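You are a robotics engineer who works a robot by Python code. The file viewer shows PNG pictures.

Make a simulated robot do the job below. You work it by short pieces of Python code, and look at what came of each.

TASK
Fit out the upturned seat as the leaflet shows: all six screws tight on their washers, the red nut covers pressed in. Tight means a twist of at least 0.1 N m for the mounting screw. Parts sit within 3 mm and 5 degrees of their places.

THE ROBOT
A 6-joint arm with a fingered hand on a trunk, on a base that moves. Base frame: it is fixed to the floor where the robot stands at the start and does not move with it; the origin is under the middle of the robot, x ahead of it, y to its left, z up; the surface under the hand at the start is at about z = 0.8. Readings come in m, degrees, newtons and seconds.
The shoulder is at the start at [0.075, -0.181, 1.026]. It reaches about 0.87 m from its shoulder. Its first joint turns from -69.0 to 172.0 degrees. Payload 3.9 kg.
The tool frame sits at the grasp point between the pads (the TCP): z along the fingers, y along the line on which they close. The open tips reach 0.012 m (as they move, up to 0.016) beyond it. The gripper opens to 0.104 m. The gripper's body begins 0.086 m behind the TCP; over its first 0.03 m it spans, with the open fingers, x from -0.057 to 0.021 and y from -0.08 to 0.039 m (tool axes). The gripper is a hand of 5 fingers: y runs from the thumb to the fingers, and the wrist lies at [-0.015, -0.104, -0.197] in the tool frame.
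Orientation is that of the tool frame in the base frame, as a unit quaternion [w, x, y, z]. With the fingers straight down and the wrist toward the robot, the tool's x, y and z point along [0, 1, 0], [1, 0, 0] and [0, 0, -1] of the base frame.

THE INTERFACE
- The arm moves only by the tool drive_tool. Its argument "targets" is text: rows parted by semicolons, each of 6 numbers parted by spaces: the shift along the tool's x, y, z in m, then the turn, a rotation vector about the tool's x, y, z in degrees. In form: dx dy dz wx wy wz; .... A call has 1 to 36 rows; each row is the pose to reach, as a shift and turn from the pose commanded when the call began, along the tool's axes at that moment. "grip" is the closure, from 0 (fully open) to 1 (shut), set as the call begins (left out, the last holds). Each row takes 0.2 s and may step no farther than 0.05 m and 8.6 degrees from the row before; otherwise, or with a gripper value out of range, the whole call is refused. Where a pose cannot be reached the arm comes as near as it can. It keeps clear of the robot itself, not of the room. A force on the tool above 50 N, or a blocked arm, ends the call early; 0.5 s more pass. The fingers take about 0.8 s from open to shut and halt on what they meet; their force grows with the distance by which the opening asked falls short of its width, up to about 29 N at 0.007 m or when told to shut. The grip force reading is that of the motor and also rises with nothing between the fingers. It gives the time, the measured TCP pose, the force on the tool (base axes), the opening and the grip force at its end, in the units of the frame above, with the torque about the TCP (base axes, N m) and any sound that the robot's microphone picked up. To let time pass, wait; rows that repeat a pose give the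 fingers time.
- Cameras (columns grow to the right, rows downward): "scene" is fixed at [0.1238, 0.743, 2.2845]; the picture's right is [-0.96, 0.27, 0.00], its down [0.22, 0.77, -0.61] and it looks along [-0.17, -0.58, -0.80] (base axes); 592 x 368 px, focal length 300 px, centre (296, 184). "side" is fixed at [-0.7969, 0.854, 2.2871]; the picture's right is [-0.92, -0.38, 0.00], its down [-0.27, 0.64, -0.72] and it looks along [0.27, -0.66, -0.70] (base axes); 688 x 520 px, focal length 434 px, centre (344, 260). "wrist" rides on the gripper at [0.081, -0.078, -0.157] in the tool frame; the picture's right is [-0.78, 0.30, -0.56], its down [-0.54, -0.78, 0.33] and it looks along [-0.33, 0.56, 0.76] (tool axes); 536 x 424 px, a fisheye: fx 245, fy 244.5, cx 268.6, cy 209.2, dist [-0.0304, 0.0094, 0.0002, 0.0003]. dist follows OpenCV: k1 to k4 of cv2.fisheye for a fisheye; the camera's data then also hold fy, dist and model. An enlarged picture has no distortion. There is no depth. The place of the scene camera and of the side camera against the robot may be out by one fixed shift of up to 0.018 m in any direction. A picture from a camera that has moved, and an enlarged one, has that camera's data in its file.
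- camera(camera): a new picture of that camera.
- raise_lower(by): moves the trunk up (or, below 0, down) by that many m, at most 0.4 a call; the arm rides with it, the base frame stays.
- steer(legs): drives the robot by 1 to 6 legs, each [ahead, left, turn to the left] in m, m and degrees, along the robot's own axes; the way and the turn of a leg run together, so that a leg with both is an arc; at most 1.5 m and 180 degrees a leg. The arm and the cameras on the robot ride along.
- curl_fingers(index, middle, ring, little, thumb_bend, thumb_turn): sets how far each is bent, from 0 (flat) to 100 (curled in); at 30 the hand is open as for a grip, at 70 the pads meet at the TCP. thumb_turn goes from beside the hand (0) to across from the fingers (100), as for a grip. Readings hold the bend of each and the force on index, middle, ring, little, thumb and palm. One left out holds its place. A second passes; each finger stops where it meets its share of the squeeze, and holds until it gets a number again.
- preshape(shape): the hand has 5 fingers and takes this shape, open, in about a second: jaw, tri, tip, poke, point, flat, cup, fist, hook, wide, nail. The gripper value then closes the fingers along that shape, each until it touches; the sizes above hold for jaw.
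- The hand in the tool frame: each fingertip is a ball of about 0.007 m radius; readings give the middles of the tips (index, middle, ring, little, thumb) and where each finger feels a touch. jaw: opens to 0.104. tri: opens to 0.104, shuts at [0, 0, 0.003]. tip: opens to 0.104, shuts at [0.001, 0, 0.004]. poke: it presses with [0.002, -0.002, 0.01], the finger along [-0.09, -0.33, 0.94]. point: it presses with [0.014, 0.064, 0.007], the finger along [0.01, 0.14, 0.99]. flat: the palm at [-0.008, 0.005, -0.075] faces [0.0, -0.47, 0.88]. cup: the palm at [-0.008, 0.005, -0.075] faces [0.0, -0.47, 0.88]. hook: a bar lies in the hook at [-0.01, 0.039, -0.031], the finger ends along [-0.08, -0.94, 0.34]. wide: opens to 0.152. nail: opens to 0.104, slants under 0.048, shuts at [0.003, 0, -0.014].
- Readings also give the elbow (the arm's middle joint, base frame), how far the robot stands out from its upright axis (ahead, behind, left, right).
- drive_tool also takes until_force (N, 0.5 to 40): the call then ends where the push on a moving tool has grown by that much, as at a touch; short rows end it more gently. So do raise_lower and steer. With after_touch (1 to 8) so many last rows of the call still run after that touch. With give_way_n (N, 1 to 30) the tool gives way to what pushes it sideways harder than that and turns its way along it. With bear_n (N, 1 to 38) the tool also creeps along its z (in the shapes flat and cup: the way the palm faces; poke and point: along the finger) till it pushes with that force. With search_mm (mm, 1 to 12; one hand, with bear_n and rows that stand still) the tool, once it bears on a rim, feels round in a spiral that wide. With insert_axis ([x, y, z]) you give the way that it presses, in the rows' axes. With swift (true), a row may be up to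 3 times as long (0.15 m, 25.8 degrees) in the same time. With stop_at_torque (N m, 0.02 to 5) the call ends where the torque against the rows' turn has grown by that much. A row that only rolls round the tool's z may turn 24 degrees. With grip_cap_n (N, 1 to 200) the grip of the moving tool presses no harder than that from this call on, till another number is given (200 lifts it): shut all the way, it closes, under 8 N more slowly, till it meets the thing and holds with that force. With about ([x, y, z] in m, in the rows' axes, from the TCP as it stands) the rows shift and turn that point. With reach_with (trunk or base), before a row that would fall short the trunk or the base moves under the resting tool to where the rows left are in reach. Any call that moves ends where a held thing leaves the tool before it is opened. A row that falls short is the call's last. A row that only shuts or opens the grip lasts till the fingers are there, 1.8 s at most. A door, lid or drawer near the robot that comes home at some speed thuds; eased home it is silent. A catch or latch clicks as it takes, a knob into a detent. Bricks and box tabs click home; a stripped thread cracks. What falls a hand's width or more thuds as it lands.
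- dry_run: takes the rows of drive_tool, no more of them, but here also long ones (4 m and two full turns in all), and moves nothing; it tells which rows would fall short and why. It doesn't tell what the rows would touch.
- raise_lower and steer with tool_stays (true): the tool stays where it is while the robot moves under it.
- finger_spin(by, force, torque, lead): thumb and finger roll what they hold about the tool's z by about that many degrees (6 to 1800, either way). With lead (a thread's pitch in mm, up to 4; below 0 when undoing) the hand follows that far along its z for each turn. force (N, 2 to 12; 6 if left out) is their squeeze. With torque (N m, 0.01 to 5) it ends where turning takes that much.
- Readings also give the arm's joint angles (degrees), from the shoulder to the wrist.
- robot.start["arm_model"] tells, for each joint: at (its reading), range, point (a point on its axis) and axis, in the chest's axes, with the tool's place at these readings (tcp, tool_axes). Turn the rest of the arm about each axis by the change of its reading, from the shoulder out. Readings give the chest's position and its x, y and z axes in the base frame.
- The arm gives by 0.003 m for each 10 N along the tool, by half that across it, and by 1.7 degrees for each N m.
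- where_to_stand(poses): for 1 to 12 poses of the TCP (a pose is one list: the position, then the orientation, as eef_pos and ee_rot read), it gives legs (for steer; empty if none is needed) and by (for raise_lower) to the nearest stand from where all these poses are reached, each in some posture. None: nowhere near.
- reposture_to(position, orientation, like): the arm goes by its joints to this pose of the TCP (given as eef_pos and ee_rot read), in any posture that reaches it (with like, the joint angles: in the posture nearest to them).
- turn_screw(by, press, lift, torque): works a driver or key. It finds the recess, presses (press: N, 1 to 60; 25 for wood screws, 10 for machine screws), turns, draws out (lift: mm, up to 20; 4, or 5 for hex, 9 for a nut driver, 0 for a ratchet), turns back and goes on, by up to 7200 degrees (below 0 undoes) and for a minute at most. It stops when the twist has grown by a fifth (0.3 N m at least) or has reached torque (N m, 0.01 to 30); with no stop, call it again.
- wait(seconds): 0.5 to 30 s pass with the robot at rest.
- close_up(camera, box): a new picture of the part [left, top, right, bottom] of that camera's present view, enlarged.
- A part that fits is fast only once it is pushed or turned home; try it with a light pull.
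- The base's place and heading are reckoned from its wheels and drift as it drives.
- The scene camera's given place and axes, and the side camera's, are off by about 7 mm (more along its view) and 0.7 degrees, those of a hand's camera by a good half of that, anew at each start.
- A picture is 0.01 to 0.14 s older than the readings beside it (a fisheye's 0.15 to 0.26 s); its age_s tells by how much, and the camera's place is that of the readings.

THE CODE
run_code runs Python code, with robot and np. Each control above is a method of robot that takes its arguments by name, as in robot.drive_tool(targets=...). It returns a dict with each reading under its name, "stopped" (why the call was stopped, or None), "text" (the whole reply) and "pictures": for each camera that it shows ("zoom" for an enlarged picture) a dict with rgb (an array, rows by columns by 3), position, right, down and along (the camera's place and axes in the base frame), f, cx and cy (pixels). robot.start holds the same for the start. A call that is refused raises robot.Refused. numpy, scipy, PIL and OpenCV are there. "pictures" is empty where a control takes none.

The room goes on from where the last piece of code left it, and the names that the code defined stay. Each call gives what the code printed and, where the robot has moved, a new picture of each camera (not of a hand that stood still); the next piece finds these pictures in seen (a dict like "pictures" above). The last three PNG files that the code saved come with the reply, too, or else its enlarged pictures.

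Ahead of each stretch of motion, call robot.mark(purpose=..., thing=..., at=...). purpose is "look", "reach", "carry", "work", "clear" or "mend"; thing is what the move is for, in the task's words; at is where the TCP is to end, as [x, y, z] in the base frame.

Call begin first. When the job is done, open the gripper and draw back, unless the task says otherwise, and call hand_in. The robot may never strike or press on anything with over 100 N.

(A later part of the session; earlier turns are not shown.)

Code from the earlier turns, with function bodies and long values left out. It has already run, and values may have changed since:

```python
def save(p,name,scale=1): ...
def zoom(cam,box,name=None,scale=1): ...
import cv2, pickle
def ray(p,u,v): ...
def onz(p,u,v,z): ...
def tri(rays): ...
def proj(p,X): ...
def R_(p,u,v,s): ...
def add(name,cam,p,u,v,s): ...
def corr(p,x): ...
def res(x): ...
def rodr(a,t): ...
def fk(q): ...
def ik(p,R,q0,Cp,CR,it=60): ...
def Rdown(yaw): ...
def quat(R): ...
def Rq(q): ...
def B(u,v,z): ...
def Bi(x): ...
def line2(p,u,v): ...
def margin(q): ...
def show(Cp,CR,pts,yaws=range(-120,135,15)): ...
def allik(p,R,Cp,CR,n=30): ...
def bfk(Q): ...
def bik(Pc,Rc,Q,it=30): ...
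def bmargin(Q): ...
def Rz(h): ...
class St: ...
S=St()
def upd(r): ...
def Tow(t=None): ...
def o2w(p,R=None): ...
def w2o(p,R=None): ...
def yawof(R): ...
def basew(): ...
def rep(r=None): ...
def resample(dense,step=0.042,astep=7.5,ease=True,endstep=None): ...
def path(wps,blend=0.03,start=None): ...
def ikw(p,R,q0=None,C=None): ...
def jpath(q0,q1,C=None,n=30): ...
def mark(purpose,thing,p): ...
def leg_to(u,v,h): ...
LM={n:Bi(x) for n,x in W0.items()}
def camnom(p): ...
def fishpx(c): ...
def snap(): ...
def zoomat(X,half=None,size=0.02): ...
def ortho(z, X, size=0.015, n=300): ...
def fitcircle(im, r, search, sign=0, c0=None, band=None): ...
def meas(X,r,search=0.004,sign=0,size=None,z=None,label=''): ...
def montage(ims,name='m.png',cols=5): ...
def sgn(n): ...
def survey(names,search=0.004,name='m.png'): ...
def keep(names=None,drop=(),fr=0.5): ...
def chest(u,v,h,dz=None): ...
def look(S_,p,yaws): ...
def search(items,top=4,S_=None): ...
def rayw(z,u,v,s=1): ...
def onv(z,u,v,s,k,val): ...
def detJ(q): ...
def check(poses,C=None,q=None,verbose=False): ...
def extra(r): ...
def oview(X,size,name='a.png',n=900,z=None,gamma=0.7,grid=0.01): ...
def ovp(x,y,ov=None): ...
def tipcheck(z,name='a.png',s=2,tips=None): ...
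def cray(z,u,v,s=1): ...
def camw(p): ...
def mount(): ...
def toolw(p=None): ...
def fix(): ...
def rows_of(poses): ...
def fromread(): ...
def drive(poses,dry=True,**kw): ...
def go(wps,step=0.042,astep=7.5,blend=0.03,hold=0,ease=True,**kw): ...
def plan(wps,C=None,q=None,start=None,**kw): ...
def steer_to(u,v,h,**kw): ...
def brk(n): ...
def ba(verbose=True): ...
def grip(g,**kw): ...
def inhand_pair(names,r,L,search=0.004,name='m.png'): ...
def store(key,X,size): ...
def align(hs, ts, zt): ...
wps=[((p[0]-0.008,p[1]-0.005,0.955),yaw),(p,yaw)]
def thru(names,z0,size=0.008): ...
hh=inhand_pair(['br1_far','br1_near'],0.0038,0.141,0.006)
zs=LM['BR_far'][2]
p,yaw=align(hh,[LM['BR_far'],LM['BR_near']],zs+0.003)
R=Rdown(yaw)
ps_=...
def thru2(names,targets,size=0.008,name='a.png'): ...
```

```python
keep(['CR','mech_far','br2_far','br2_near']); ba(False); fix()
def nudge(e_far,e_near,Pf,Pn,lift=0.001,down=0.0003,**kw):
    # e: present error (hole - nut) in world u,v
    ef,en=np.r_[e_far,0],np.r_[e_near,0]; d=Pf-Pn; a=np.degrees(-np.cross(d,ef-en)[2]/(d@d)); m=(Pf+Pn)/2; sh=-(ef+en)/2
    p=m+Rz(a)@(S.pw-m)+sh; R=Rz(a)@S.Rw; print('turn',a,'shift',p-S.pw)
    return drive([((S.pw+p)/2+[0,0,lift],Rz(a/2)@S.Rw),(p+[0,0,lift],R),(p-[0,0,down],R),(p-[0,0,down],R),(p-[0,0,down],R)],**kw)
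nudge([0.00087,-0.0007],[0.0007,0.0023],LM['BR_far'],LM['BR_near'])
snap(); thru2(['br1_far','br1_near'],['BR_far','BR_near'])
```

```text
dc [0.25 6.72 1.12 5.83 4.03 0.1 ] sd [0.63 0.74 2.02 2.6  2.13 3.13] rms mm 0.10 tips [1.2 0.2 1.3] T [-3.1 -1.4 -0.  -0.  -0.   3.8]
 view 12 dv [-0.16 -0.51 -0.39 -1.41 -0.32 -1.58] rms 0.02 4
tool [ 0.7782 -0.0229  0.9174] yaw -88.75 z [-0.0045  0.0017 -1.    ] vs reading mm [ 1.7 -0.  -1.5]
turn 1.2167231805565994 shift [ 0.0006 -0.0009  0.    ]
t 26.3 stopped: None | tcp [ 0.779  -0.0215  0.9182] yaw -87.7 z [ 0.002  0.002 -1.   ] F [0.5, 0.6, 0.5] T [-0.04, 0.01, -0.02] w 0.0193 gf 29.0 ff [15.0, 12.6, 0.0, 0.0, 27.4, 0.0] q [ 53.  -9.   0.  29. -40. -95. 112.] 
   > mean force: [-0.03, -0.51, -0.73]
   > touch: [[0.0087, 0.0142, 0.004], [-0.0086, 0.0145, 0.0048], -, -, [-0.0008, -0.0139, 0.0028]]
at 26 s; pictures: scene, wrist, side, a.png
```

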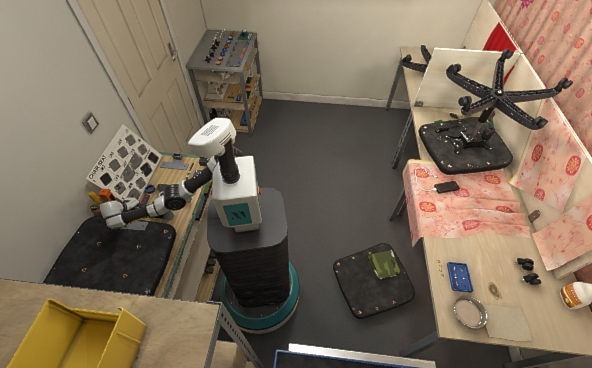

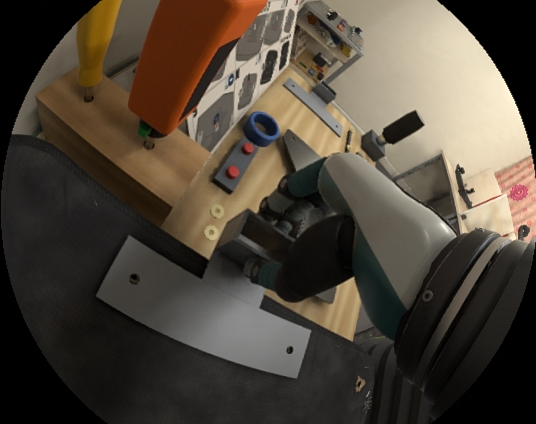

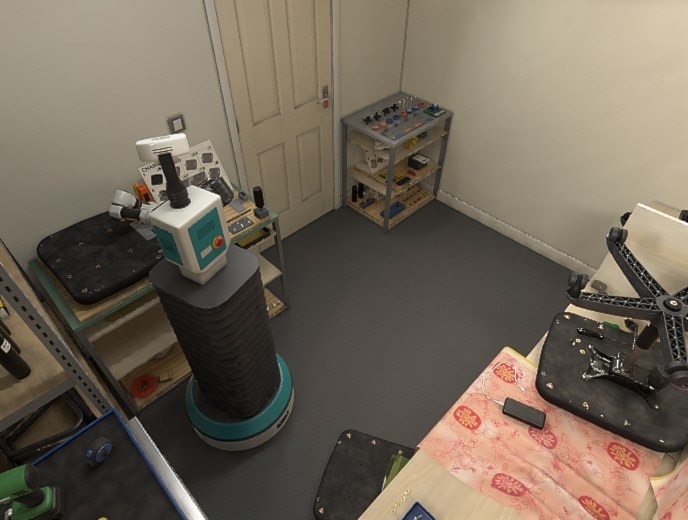

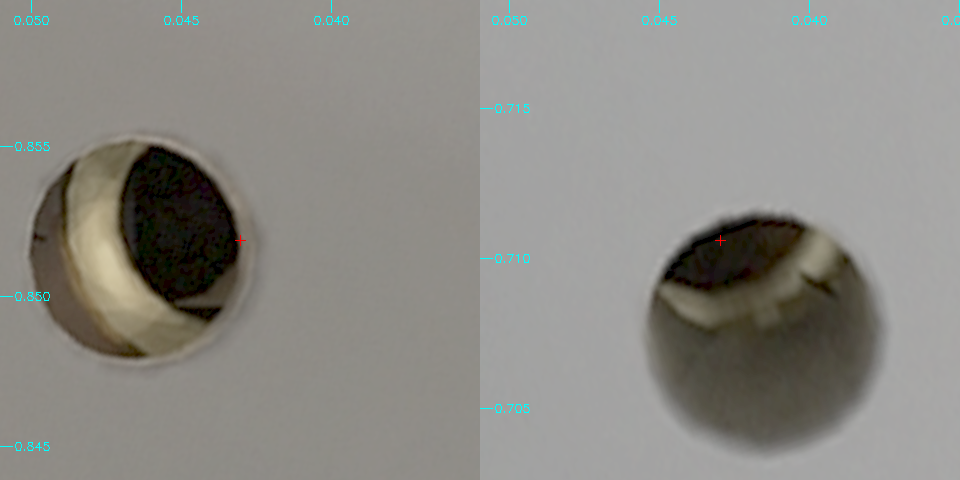

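```python
nudge([-0.00127,0.0030],[-0.0008,-0.0014],LM['BR_far'],LM['BR_near'],lift=0,down=0)
snap(); thru2(['br1_far','br1_near'],['BR_far','BR_near'])
```

```text
turn -1.7845858070641714 shift [-0.001  -0.0007  0.    ]
t 27.6 stopped: None | tcp [ 0.7767 -0.0229  0.9177] yaw -89.4 z [-0.003  0.004 -1.   ] F [-0.8, 0.1, -0.5] T [-0.03, 0.02, 0.02] w 0.0193 gf 29.2 ff [14.7, 13.1, 0.1, 0.0, 27.6, 0.0] q [ 53.  -9.   0.  28. -39. -96. 113.] 
   > mean force: [-0.43, 0.02, -0.82]
   > touch: [[0.0089, 0.0141, 0.0042], [-0.0091, 0.0137, 0.0039], -, -, [0.0003, -0.0135, 0.0024]]
at 28 s; pictures: scene, wrist, side, a.png
```

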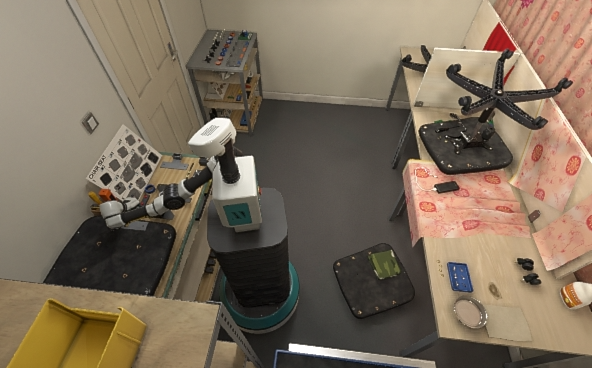

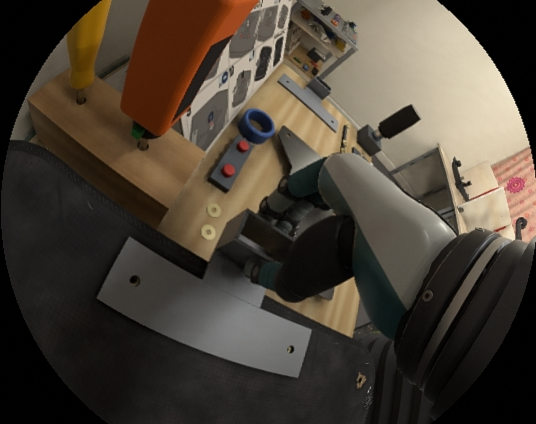

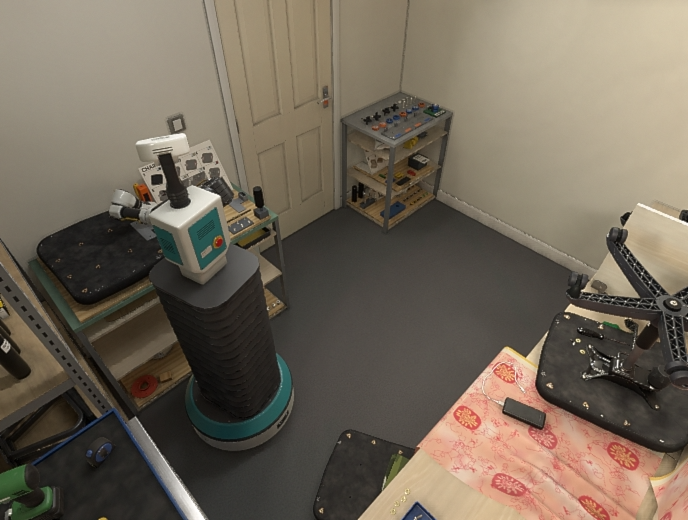

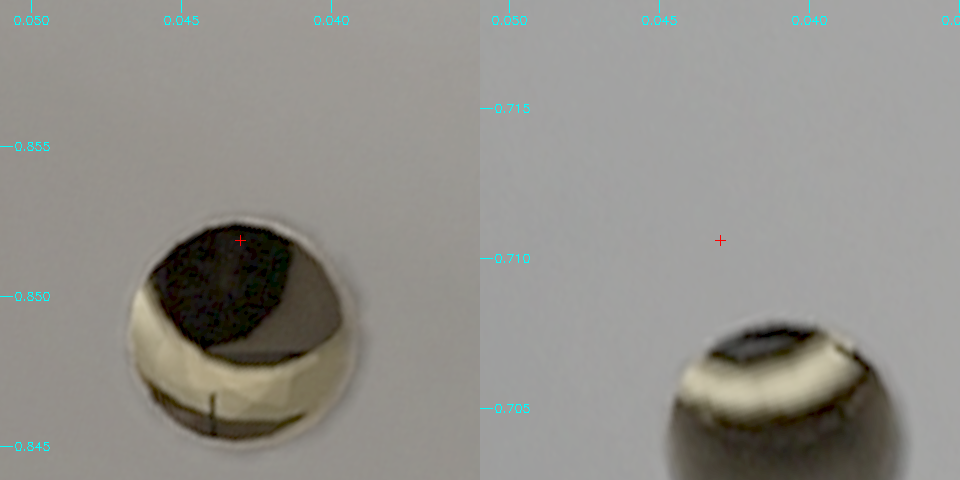

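```python
nudge([-0.0024,0.0005],[-0.0020,-0.0012],LM['BR_far'],LM['BR_near'],lift=0,down=0)
snap(); thru2(['br1_far','br1_near'],['BR_far','BR_near'])
```

```text
turn -0.6895569391549368 shift [0.0014 0.0004 0.    ]
t 28.6 stopped: None | tcp [ 0.7786 -0.0235  0.9181] yaw -89.9 z [-0.005  0.003 -1.   ] F [-0.8, 0.8, -0.8] T [-0.04, 0.03, -0.01] w 0.0193 gf 28.9 ff [14.2, 13.3, 0.0, 0.1, 28.2, 0.0] q [ 55.  -9.   0.  25. -39. -95. 114.] 
   > mean force: [-0.42, 0.49, -0.3]
   > touch: [[0.0085, 0.014, 0.0041], [-0.0084, 0.0135, 0.0037], -, -, [0.0009, -0.0141, 0.0032]]
at 29 s; pictures: scene, wrist, side, a.png
```

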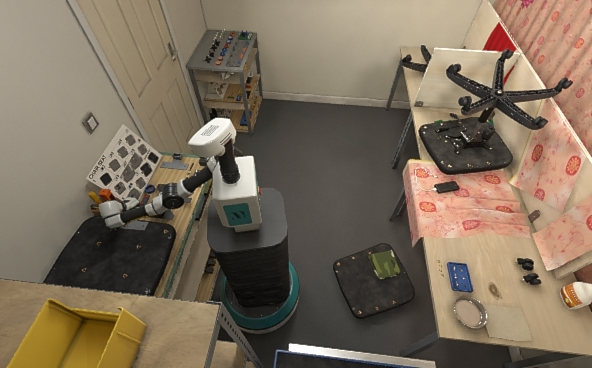

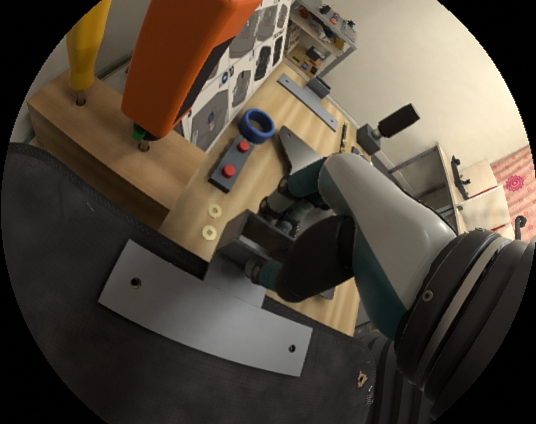

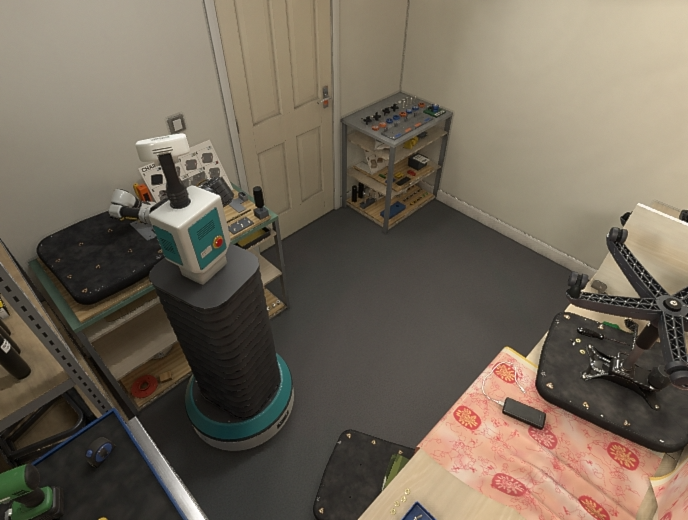

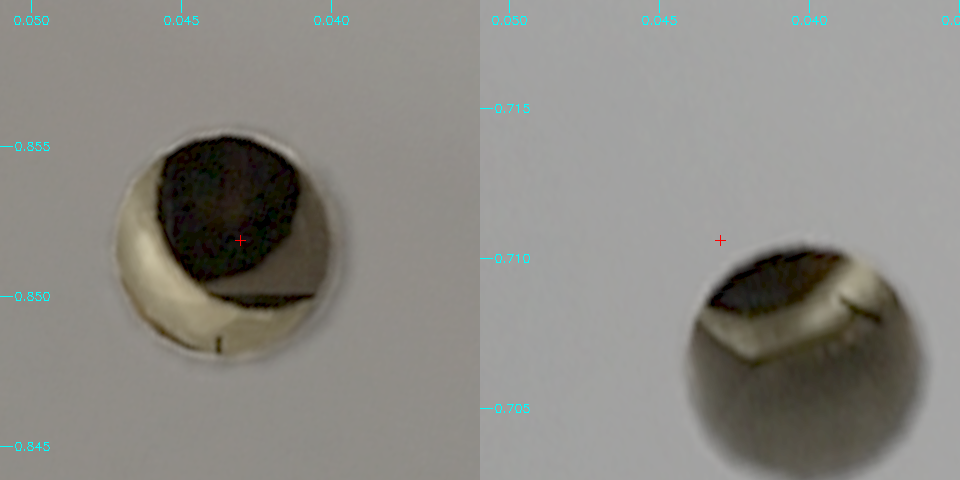

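```python
R=Rz(-1.7)@S.Rw; p=S.pw+[0.0001,0.0001,0.0004]
drive([(p,Rz(-0.8)@S.Rw),(p,R),(p,R),(p,R)])
snap(); thru2(['br1_far','br1_near'],['BR_far','BR_near'])
```

```text
t 29.5 stopped: None | tcp [ 0.7786 -0.0224  0.9186] yaw -91.4 z [-0.009  0.002 -1.   ] F [0.4, -0.1, -1.0] T [-0.05, 0.03, 0.0] w 0.0197 gf 28.7 ff [14.7, 13.8, 0.0, 0.0, 28.6, 0.0] q [ 57.  -9.   0.  22. -38. -95. 117.] 
   > mean force: [-0.43, 0.3, -1.56]
   > touch: [[0.0078, 0.0139, 0.004], [-0.0087, 0.0145, 0.0045], -, -, [-0.0008, -0.0142, 0.0022]]
at 30 s; pictures: scene, wrist, side, a.png
```

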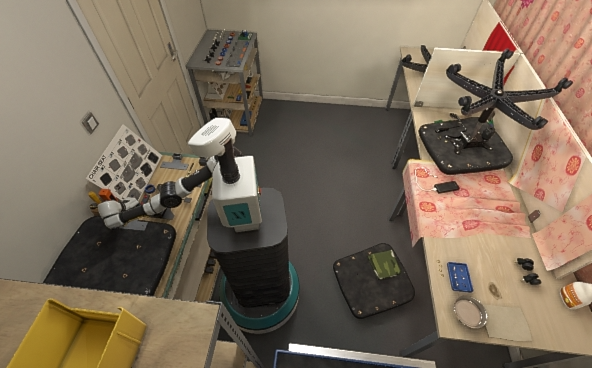

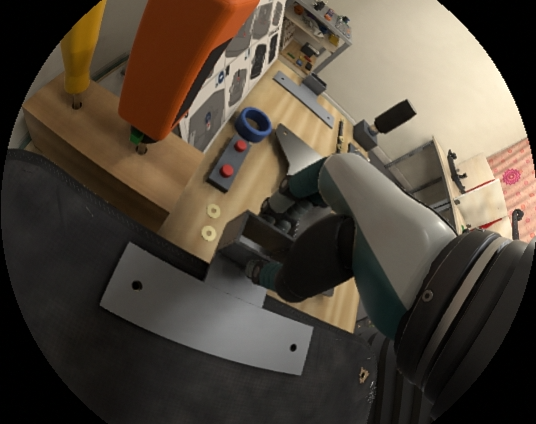

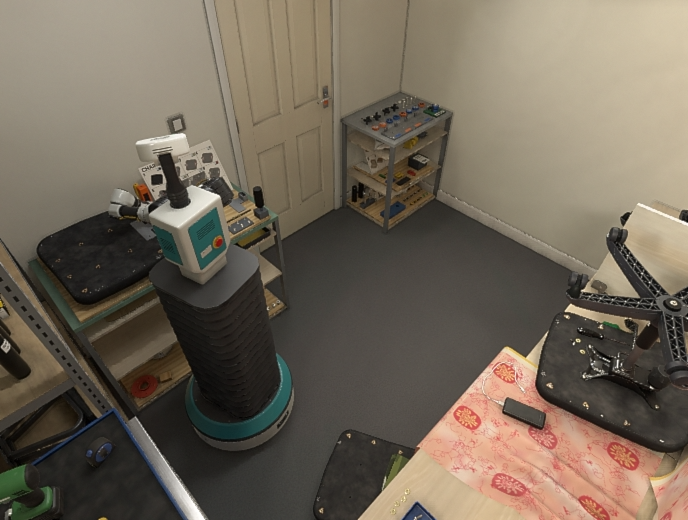

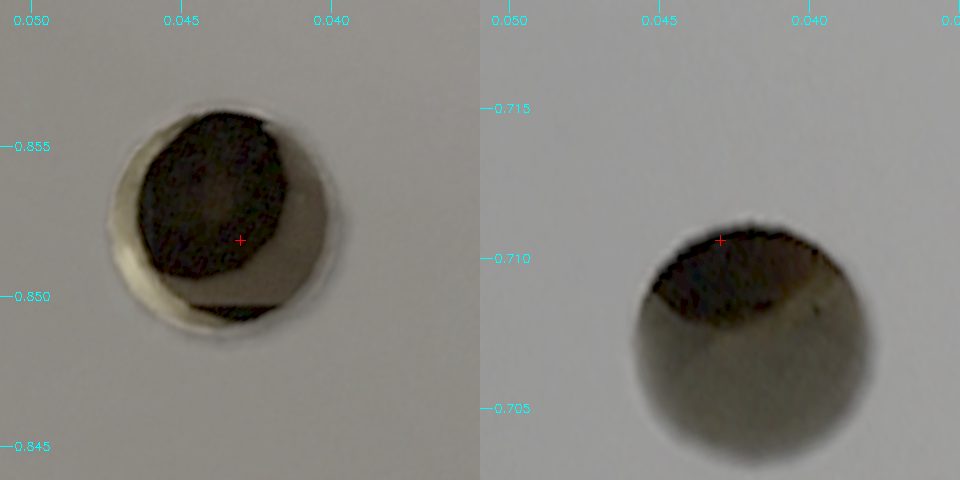

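```python
R=Rz(-0.8)@S.Rw; p=S.pw+[-0.0004,0,0]
drive([(p,R),(p,R),(p-[0,0,0.0006],R),(p-[0,0,0.0006],R),(p-[0,0,0.0006],R)])
snap(); thru2(['br1_far','br1_near'],['BR_far','BR_near'])
```

```text
t 30.8 stopped: None | tcp [ 0.7784 -0.0229  0.9184] yaw -92.6 z [-0.001  0.004 -1.   ] F [-0.5, 0.4, -1.7] T [-0.01, 0.04, 0.0] w 0.0194 gf 28.8 ff [14.9, 13.8, 0.0, 0.1, 28.5, 0.1] q [ 57.  -8.   0.  21. -38. -95. 118.] 
   > mean force: [-0.15, -0.12, -1.17]
   > touch: [[0.0081, 0.0147, 0.0044], [-0.0081, 0.0141, 0.0033], -, -, [-0.0007, -0.014, 0.0029]]
at 31 s; pictures: scene, wrist, side, a.png
```

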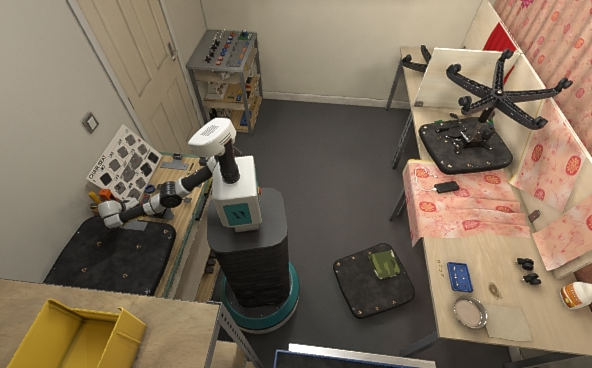

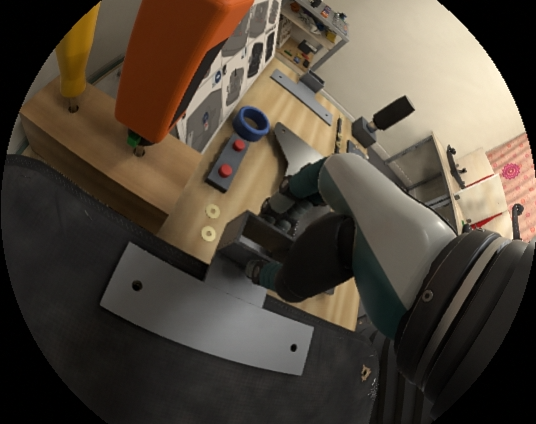

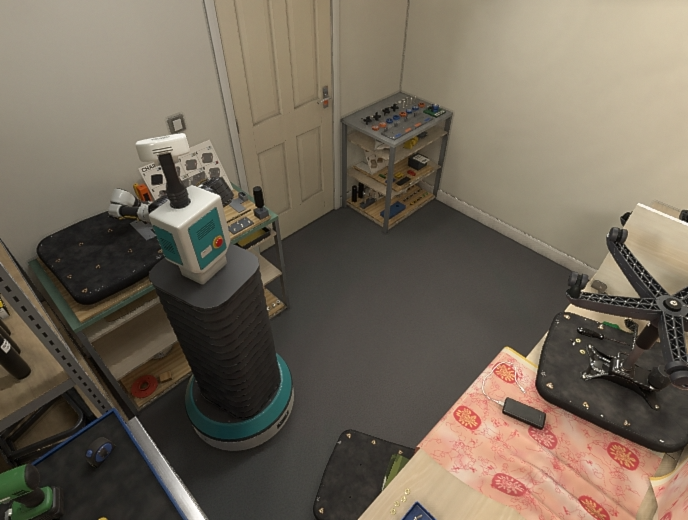

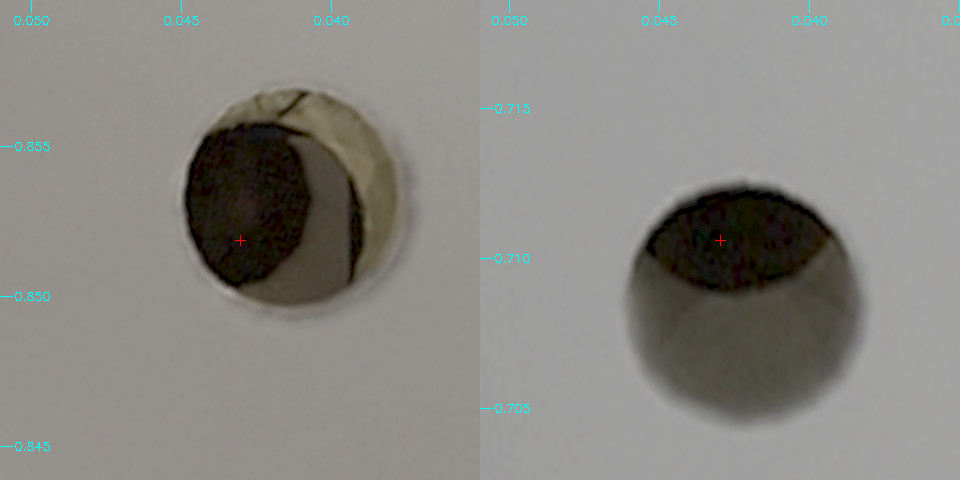

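```python
R0=S.Rw; p0=S.pw; R=Rz(0.55)@S.Rw; p=S.pw+[-0.0003,0.0003,0]; up=np.array([0,0,0.0015])
drive([(p0+up,R0),(p+up,R),(p+up,R),(p,R),(p,R),(p,R)])
snap(); thru2(['br1_far','br1_near'],['BR_far','BR_near'])
```

```text
t 32.1 stopped: None | tcp [ 0.7783 -0.0224  0.9181] yaw -92.1 z [-0.003  0.004 -1.   ] F [-0.1, -0.6, -1.2] T [-0.01, 0.03, 0.04] w 0.0197 gf 29.0 ff [14.8, 13.3, 0.0, 0.0, 27.9, 0.0] q [ 57.  -9.   0.  22. -38. -95. 117.] 
   > mean force: [-0.07, -0.04, -1.43]
   > touch: [[0.0092, 0.0151, 0.0045], [-0.0079, 0.0145, 0.0041], -, -, [0.0003, -0.0142, 0.0033]]
at 32 s; pictures: scene, wrist, side, a.png
```

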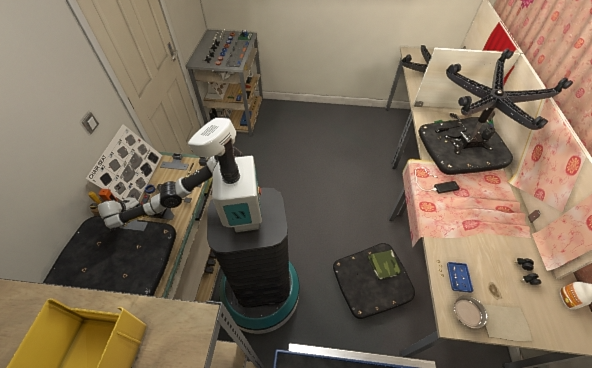

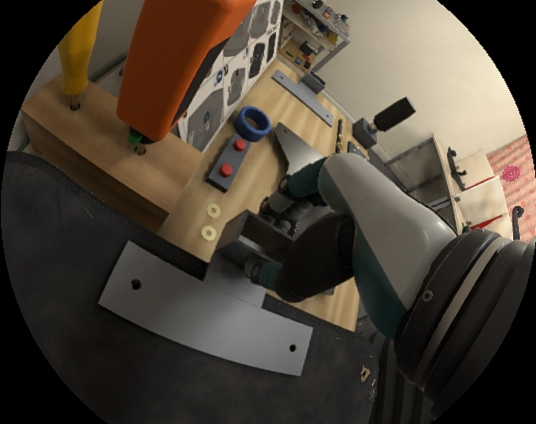

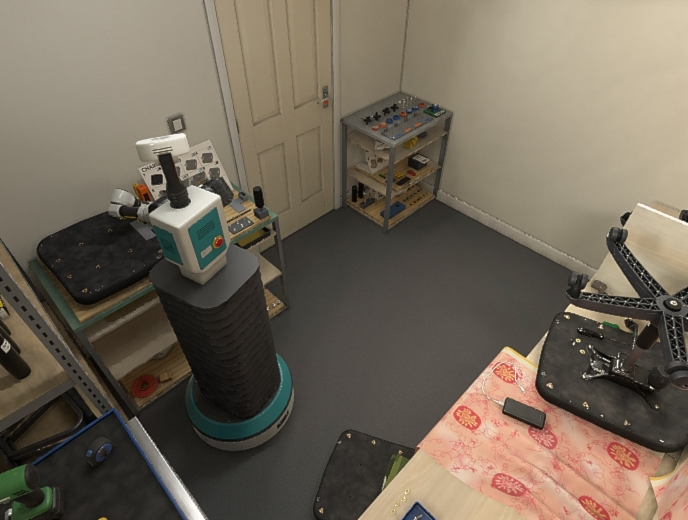

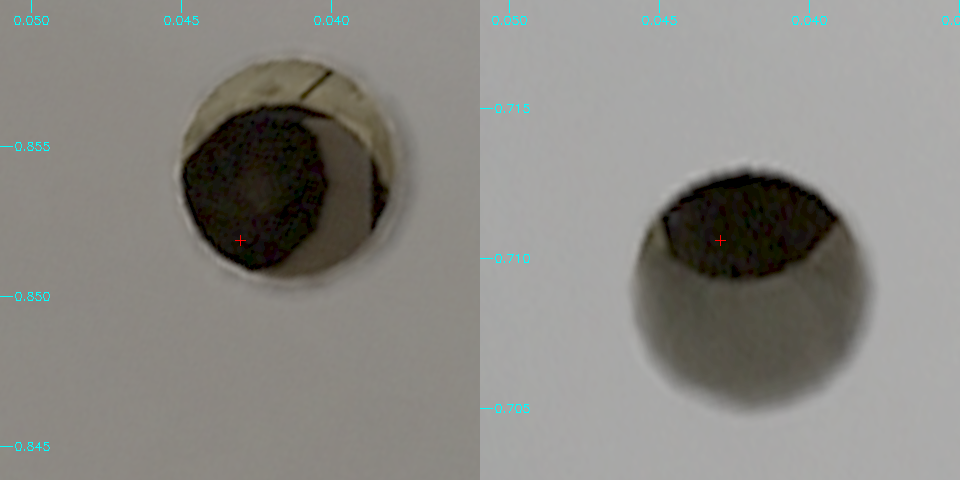

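```python
R0=S.Rw; p0=S.pw; R=Rz(0.3)@S.Rw; p=S.pw+[-0.0012,-0.0001,0]; up=np.array([0,0,0.002])
drive([(p0+up,R0),(p0+up,R0),(p+up,R),(p+up,R),(p,R),(p,R),(p,R)])
snap(); thru2(['br1_far','br1_near'],['BR_far','BR_near'])
```

```text
t 33.7 stopped: None | tcp [ 0.7763 -0.0229  0.9186] yaw -91.4 z [-0.004  0.001 -1.   ] F [-0.3, 0.1, -0.9] T [0.05, -0.02, 0.01] w 0.0196 gf 29.2 ff [16.2, 11.9, 0.1, 0.1, 27.7, 0.0] q [ 56.  -9.   0.  24. -38. -96. 116.] 
   > mean force: [0.34, 0.34, -0.69]
   > touch: [[0.0087, 0.0133, 0.0037], [-0.0087, 0.013, 0.0034], -, -, [0.0019, -0.0142, 0.0031]]
at 34 s; pictures: scene, wrist, side, a.png
```

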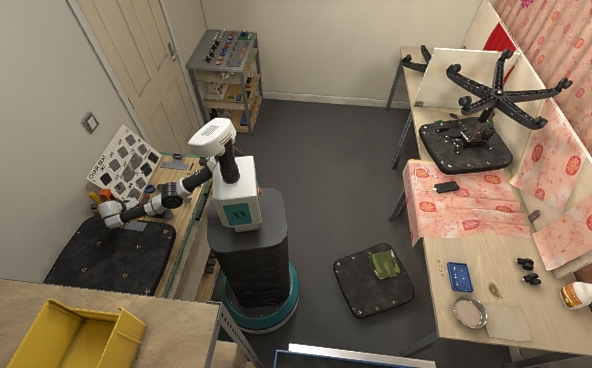

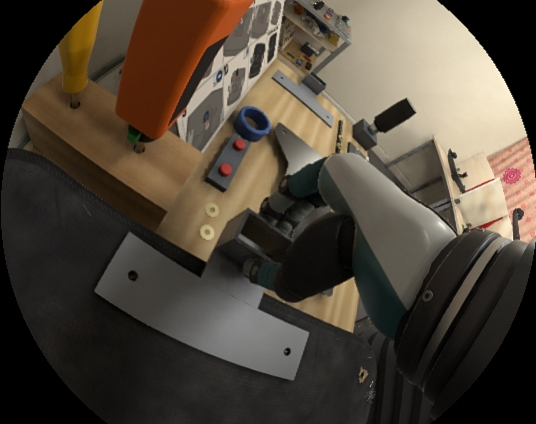

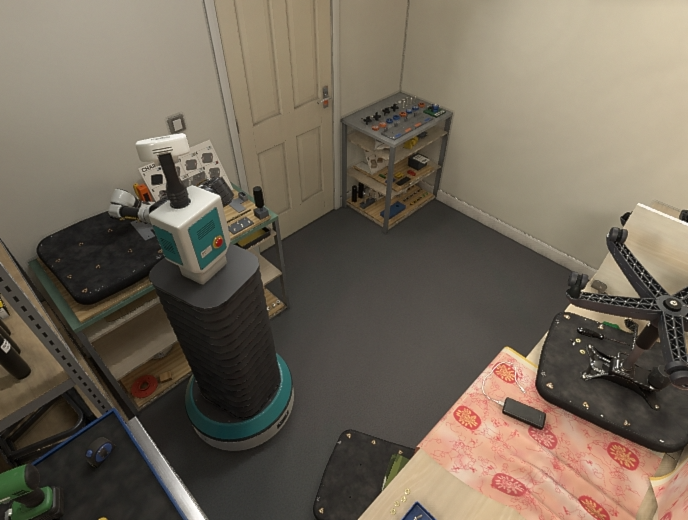

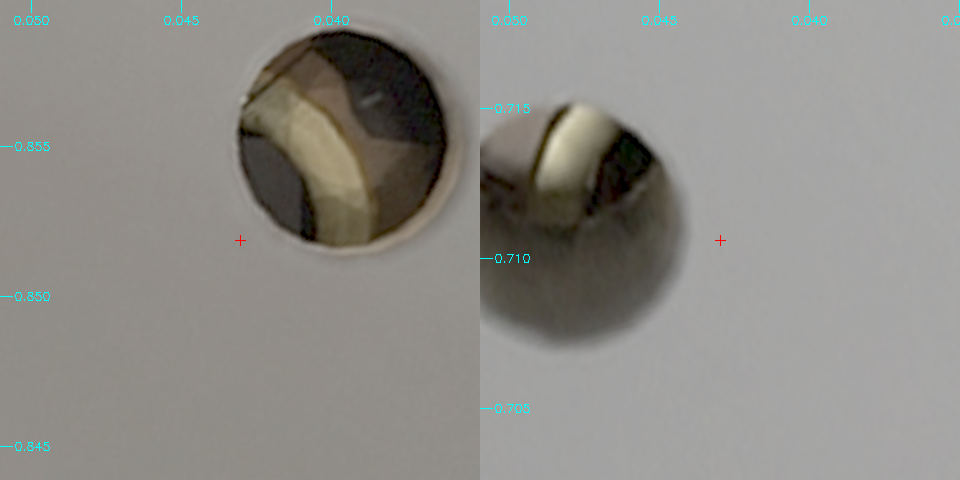

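```python
R0=S.Rw; p0=S.pw; p=S.pw+[0.0003,0.0001,0]
drive([(p0,Rz(0.9)@R0),(p,Rz(1.8)@R0),(p,Rz(2.7)@R0),(p,Rz(2.7)@R0),(p,Rz(2.7)@R0)])
snap(); thru2(['br1_far','br1_near'],['BR_far','BR_near'])
```

```text
t 34.9 stopped: None | tcp [ 0.7775 -0.0221  0.9183] yaw -89.1 z [-0.005  0.003 -1.   ] F [-0.2, -0.2, -0.4] T [-0.01, 0.02, -0.04] w 0.0196 gf 28.8 ff [15.9, 12.1, 0.0, 0.0, 28.0, 0.0] q [ 54.  -9.   0.  27. -39. -96. 113.] 
   > mean force: [0.51, 0.19, -1.18]
   > touch: [[0.0086, 0.0142, 0.004], [-0.0099, 0.0133, 0.0034], -, -, [0.0007, -0.014, 0.0027]]
at 35 s; pictures: scene, wrist, side, a.png
```

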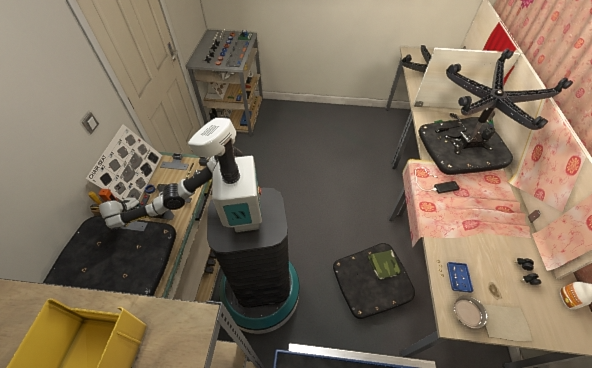

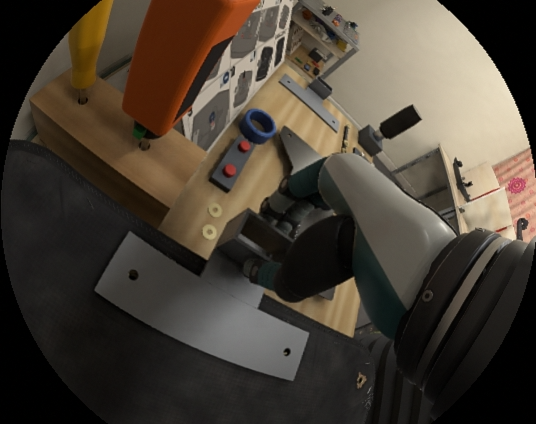

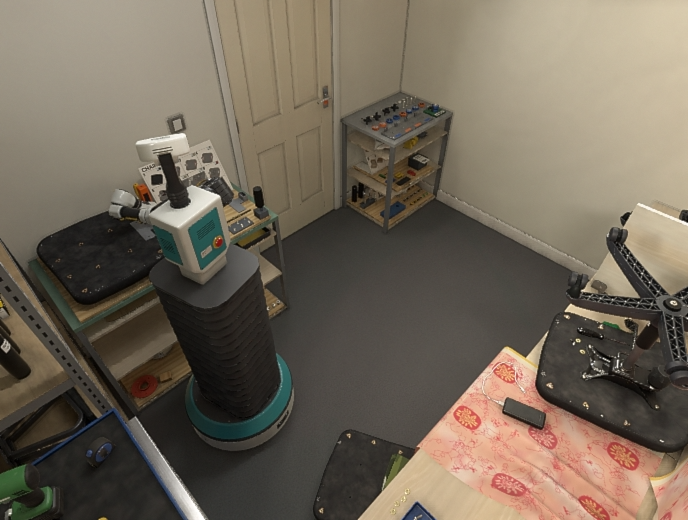

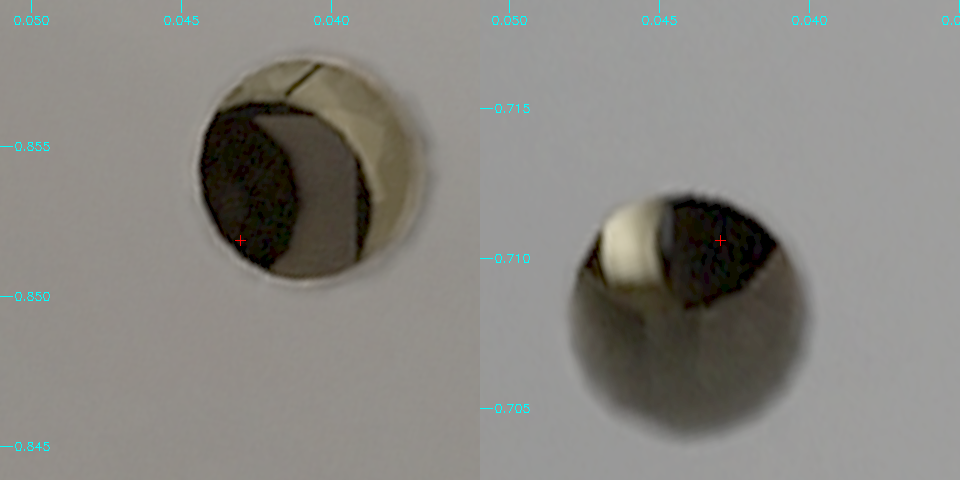

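```python
R0=S.Rw; p=S.pw+[0.0002,-0.0006,0]
drive([(p,Rz(0.75)@R0),(p,Rz(1.45)@R0),(p,Rz(1.45)@R0),(p,Rz(1.45)@R0)])
snap(); thru2(['br1_far','br1_near'],['BR_far','BR_near'])
```

```text
t 35.9 stopped: None | tcp [ 0.7794 -0.0223  0.9195] yaw -87.4 z [-0.005  0.003 -1.   ] F [1.1, 0.0, -0.7] T [0.03, 0.01, -0.04] w 0.0196 gf 29.1 ff [16.2, 12.2, 0.0, 0.0, 28.3, 0.0] q [ 53.  -9.   0.  29. -40. -95. 111.] 
   > mean force: [0.3, -0.3, -0.71]
   > touch: [[0.0087, 0.0136, 0.0051], [-0.0102, 0.0127, 0.0038], -, -, [0.0012, -0.0145, 0.003]]
at 36 s; pictures: scene, wrist, side, a.png
```

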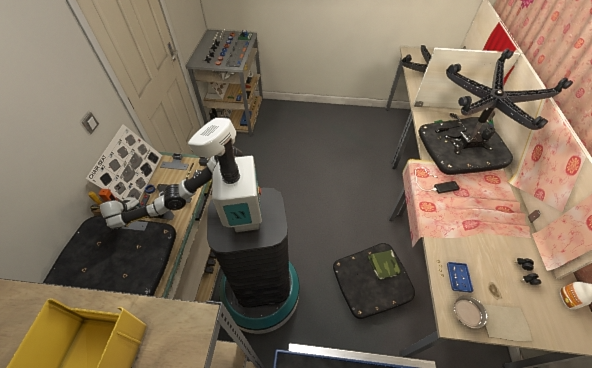

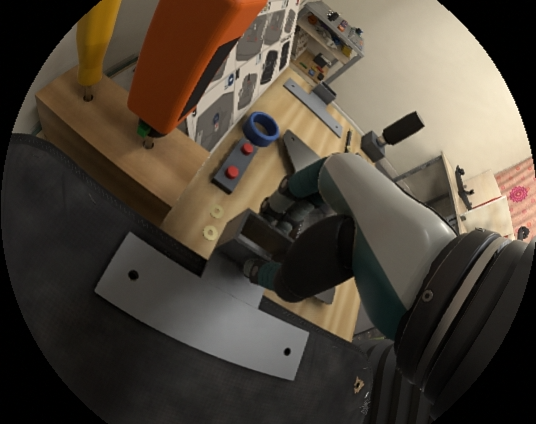

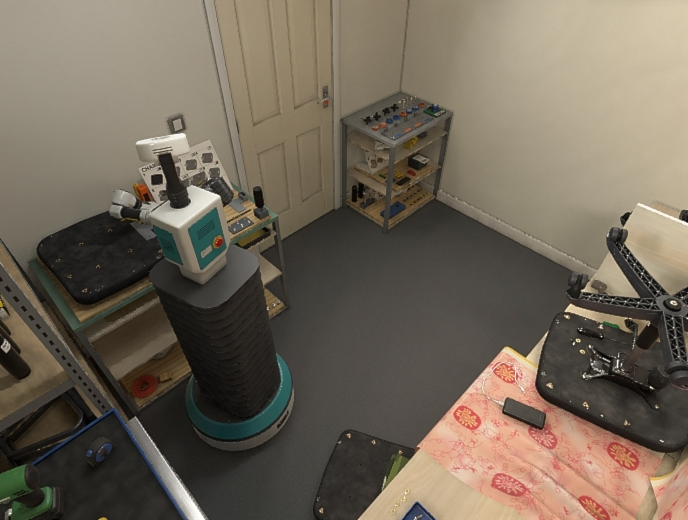

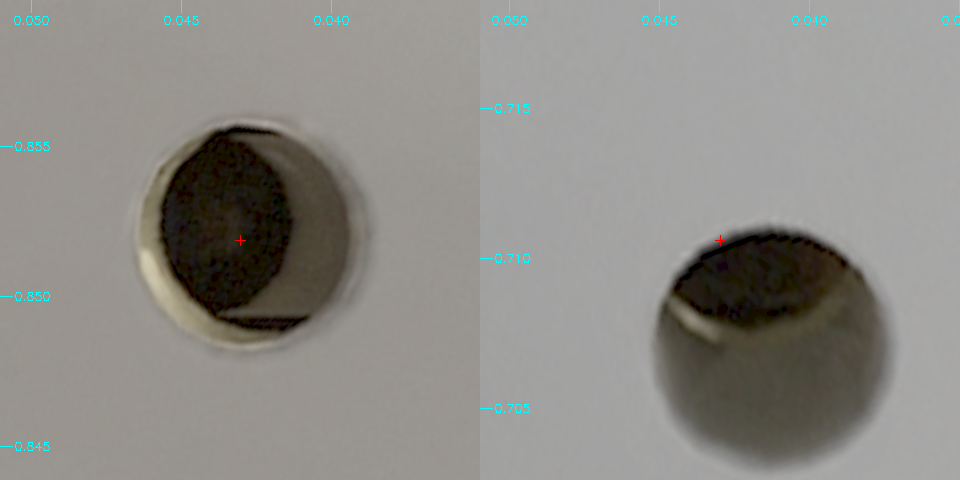

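```python
mark('clear','first armrest bracket',S.pw+[0,0,0.05])
drive([(S.pw,S.Rw)]*2,dry=False,grip=0.5)
snap(); thru2(['br1_far','br1_near'],['BR_far','BR_near'])
```

```text
t 37.6 stopped: None | tcp [ 0.7788 -0.0219  0.9196] yaw -87.4 z [-0.005  0.005 -1.   ] F [0.7, 0.2, -0.3] T [-0.01, 0.0, -0.02] w 0.0519 gf 0.0 ff [0.1, 0.1, 0.1, 0.0, 0.1, 0.0] q [ 52.  -9.   0.  29. -40. -96. 111.] 
   > mean force: [0.07, -0.12, 0.13]
at 38 s; pictures: scene, wrist, side, a.png
```

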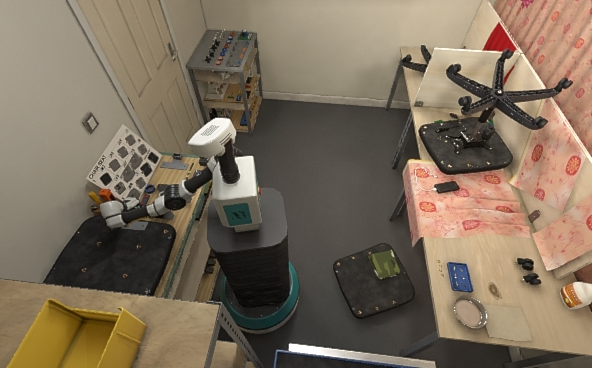

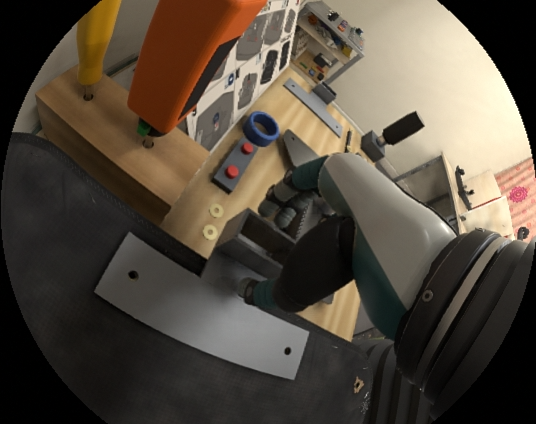

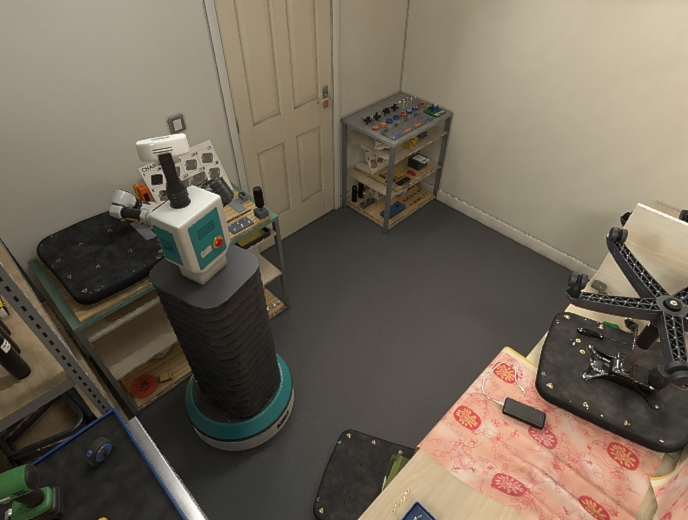

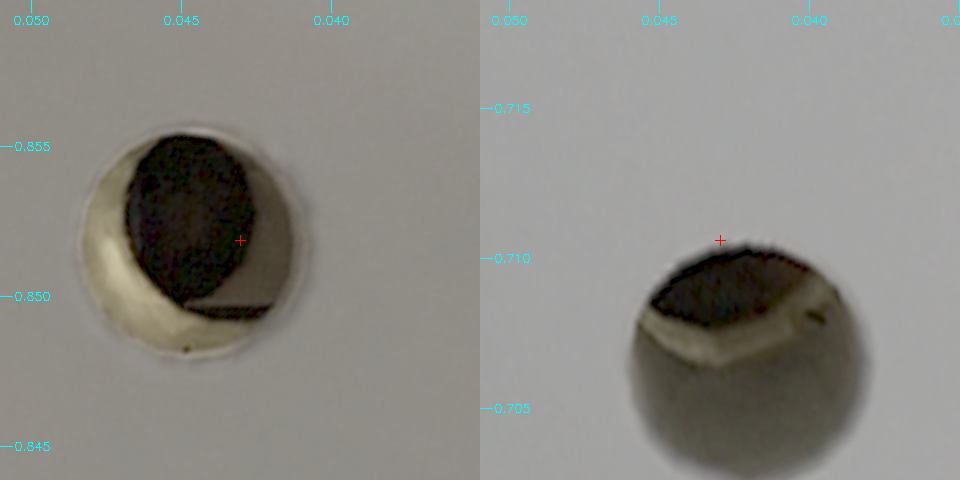

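```python
def sbox(lo,hi):
    lo,hi=np.array(lo),np.array(hi)
    return lambda P:np.linalg.norm(np.maximum(0,np.maximum(lo-P,P-hi)),axis=1)+np.minimum(0,np.maximum(lo-P,P-hi).max(1))
def scyl(c,r,z1): return lambda P:np.hypot(np.maximum(0,np.hypot(P[:,0]-c[0],P[:,1]-c[1])-r),np.maximum(0,P[:,2]-z1))
def sleaf(P):
    a=np.array([0.852,0.818]); d=np.array([0.99,1.10])-a; L=np.linalg.norm(d); d/=L; w=P[:,[0,2]]-a; t=np.clip(w@d,0,L)
    return np.hypot(np.linalg.norm(w-t[:,None]*d,axis=1),np.maximum(0,np.maximum(-0.51-P[:,1],P[:,1]+0.10)))
OB={'table':sbox((0.47,-0.56,0),(1.04,0.52,0.8145)),'seat':sbox((0.53,0.0,0),(1.0,0.465,0.894)),'leaf':sleaf,'driver':sbox((0.886,-0.095,0),(0.93,-0.035,1.04)),'ydrv':scyl((0.995,-0.06),0.018,1.01),
'block':sbox((0.853,-0.095,0),(1.04,-0.022,0.885)),'lift':scyl((0.552,-0.497),0.027,0.995),'liftbase':sbox((0.52,-0.53,0),(0.585,-0.465,0.855)),'knob':scyl((0.688,-0.087),0.03,0.914),'sock':scyl((0.689,-0.172),0.02,0.891),'mbox':sbox((0.66,-0.22,0),(0.716,-0.055,0.86)),
'wall':sbox((1.035,-2,0),(2,2,3)),'shelf1':sbox((0.02,0.55,1.055),(1.02,1,1.35)),'post':sbox((0.97,0.55,0),(1.02,0.6,2)),'tubeR':sbox((0.753,-0.037,0),(0.808,-0.008,0.929)),'ring':scyl((0.815,-0.245),0.025,0.838)}
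def handpts(w=0.03,held=None):
    H_=[((x,s*(w+0.007),0.004),0.008) for x,s in((0.008,1),(-0.01,1),(0,-1))]+[((0.008,w+0.02,-0.03),0.012),((-0.012,w+0.02,-0.03),0.012),((0,-w-0.012,-0.03),0.013),((-0.04,0.02,-0.06),0.025),((0.0,0.03,-0.07),0.022),((0,-0.04,-0.07),0.025),((-0.017,-0.01,-0.10),0.05),((-0.015,-0.06,-0.15),0.045),((-0.015,-0.104,-0.197),0.045),((0.078,-0.085,-0.165),0.03)]
    return H_+(held or [])
def armpts(q,Cp,CR):
    x,R,ps,ax=fk(q); ps=Cp+ps@CR.T; w4=Cp+CR@(fk(q)[2][4]+ax[4]*-0.062)
    pts=[(ps[1]+(ps[2]-ps[1])*t,0.06) for t in(0.5,0.75)]+[(ps[2],0.075)]+[(ps[3]+(w4-ps[3])*t,0.045) for t in(0,0.33,0.66)]+[(w4,0.055),(ps[4],0.06),(ps[5],0.05)]
    return pts
def clear(states,w=0.03,held=None,skip=(),top=4):
    best={}
    for i,(p,R,q,C) in enumerate(states):
        H_=handpts(w,held); A_=armpts(q,*C); P=np.array([p+R@np.array(h[0]) for h in H_]+[a[0] for a in A_]); r=np.array([h[1] for h in H_]+[a[1] for a in A_])
        for n,f in OB.items():
            if n in skip: continue
            d=f(P)-r; k=d.argmin()
            if n not in best or d[k]<best[n][0]: best[n]=(d[k],i,('tip' if k<3 else 'hand%d'%k if k<13 else 'held' if k<len(H_) else 'arm%d'%(k-len(H_))))
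    return ', '.join('%s %.3f(%s@%d)'%(n,d,t,i) for n,(d,i,t) in sorted(best.items(),key=lambda a:a[1][0])[:top])
def states(poses,C=None,q=None):
    q=S.q.copy() if q is None else q; C=C or o2w(S.Cp,S.CR); out=[]
    for p,R in poses: q,e=ik(p,R,q,*C); out.append((p,R,q,C))
    return out
def steerstates(q,a,b,n=12):
    a=np.array(a,float); b=np.array(b,float); th=np.radians(b[2]-a[2]); d=(Rz(a[2]).T@np.r_[b[:2]-a[:2],0])[:2]
    V=lambda t:np.array([[np.sin(t),-(1-np.cos(t))],[1-np.cos(t),np.sin(t)]])/t if abs(t)>1e-6 else np.eye(2)
    l=np.linalg.solve(V(th),d); out=[]; x,R,_,_=fk(q); um=0
    for s in np.linspace(0,1,n):
        c=a[:2]+(Rz(a[2])@np.r_[V(th*s)@l*s,0])[:2]; C=chest(c[0],c[1],a[2]+np.degrees(th)*s); out.append((C[0]+C[1]@x,C[1]@R,q,C)); um=max(um,c[0])
    if um>0.168: print('base comes to u',um)
    return out
def plan(wps,C=None,q=None,start=None,w=0.03,held=None,skip=(),blend=0.03,verbose=False):
    ps_=resample(path(wps,blend,start or (S.pw,S.Rw))); st_=states(ps_,C,q); S.planq=st_[-1][2]; S.planp=ps_[-1]
    return 'n %d '%len(ps_)+check(ps_,C,q,verbose)+'\n    '+clear(st_,w,held,skip)
HB=[((x,y,0.022),0.004) for x in(-0.092,0,0.092) for y in(-0.092,-0.04)]+[((x,0.014,0.022),0.003) for x in(-0.027,0.027)]
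c,th=brk('br2'); g2=c+Rz(th)@np.array([0,-0.0648,0]); g2[2]=0.838; print(g2,th,basew())
print(plan([(S.pw+[0,0,0.045],S.Rw),((0.75,-0.2,0.965),-90),(g2+[0,0.0,0.08],th-90),(g2,th-90)]))
```

```text
[ 0.7422 -0.5125  0.838 ] -0.7999945804205967 [ 0.1451  0.0592 15.059 ]
n 16 margin 9 err 0.0438 elbow_z 1.09 maxdq 17 det -41..-11 q [ 39.  33.   0.  25. -10. -63.  85.]
    table 0.011(tip@15), tubeR 0.013(tip@0), seat 0.030(tip@0), knob 0.050(tip@0)
at 38 s; pictures: none, as the robot has not moved
```

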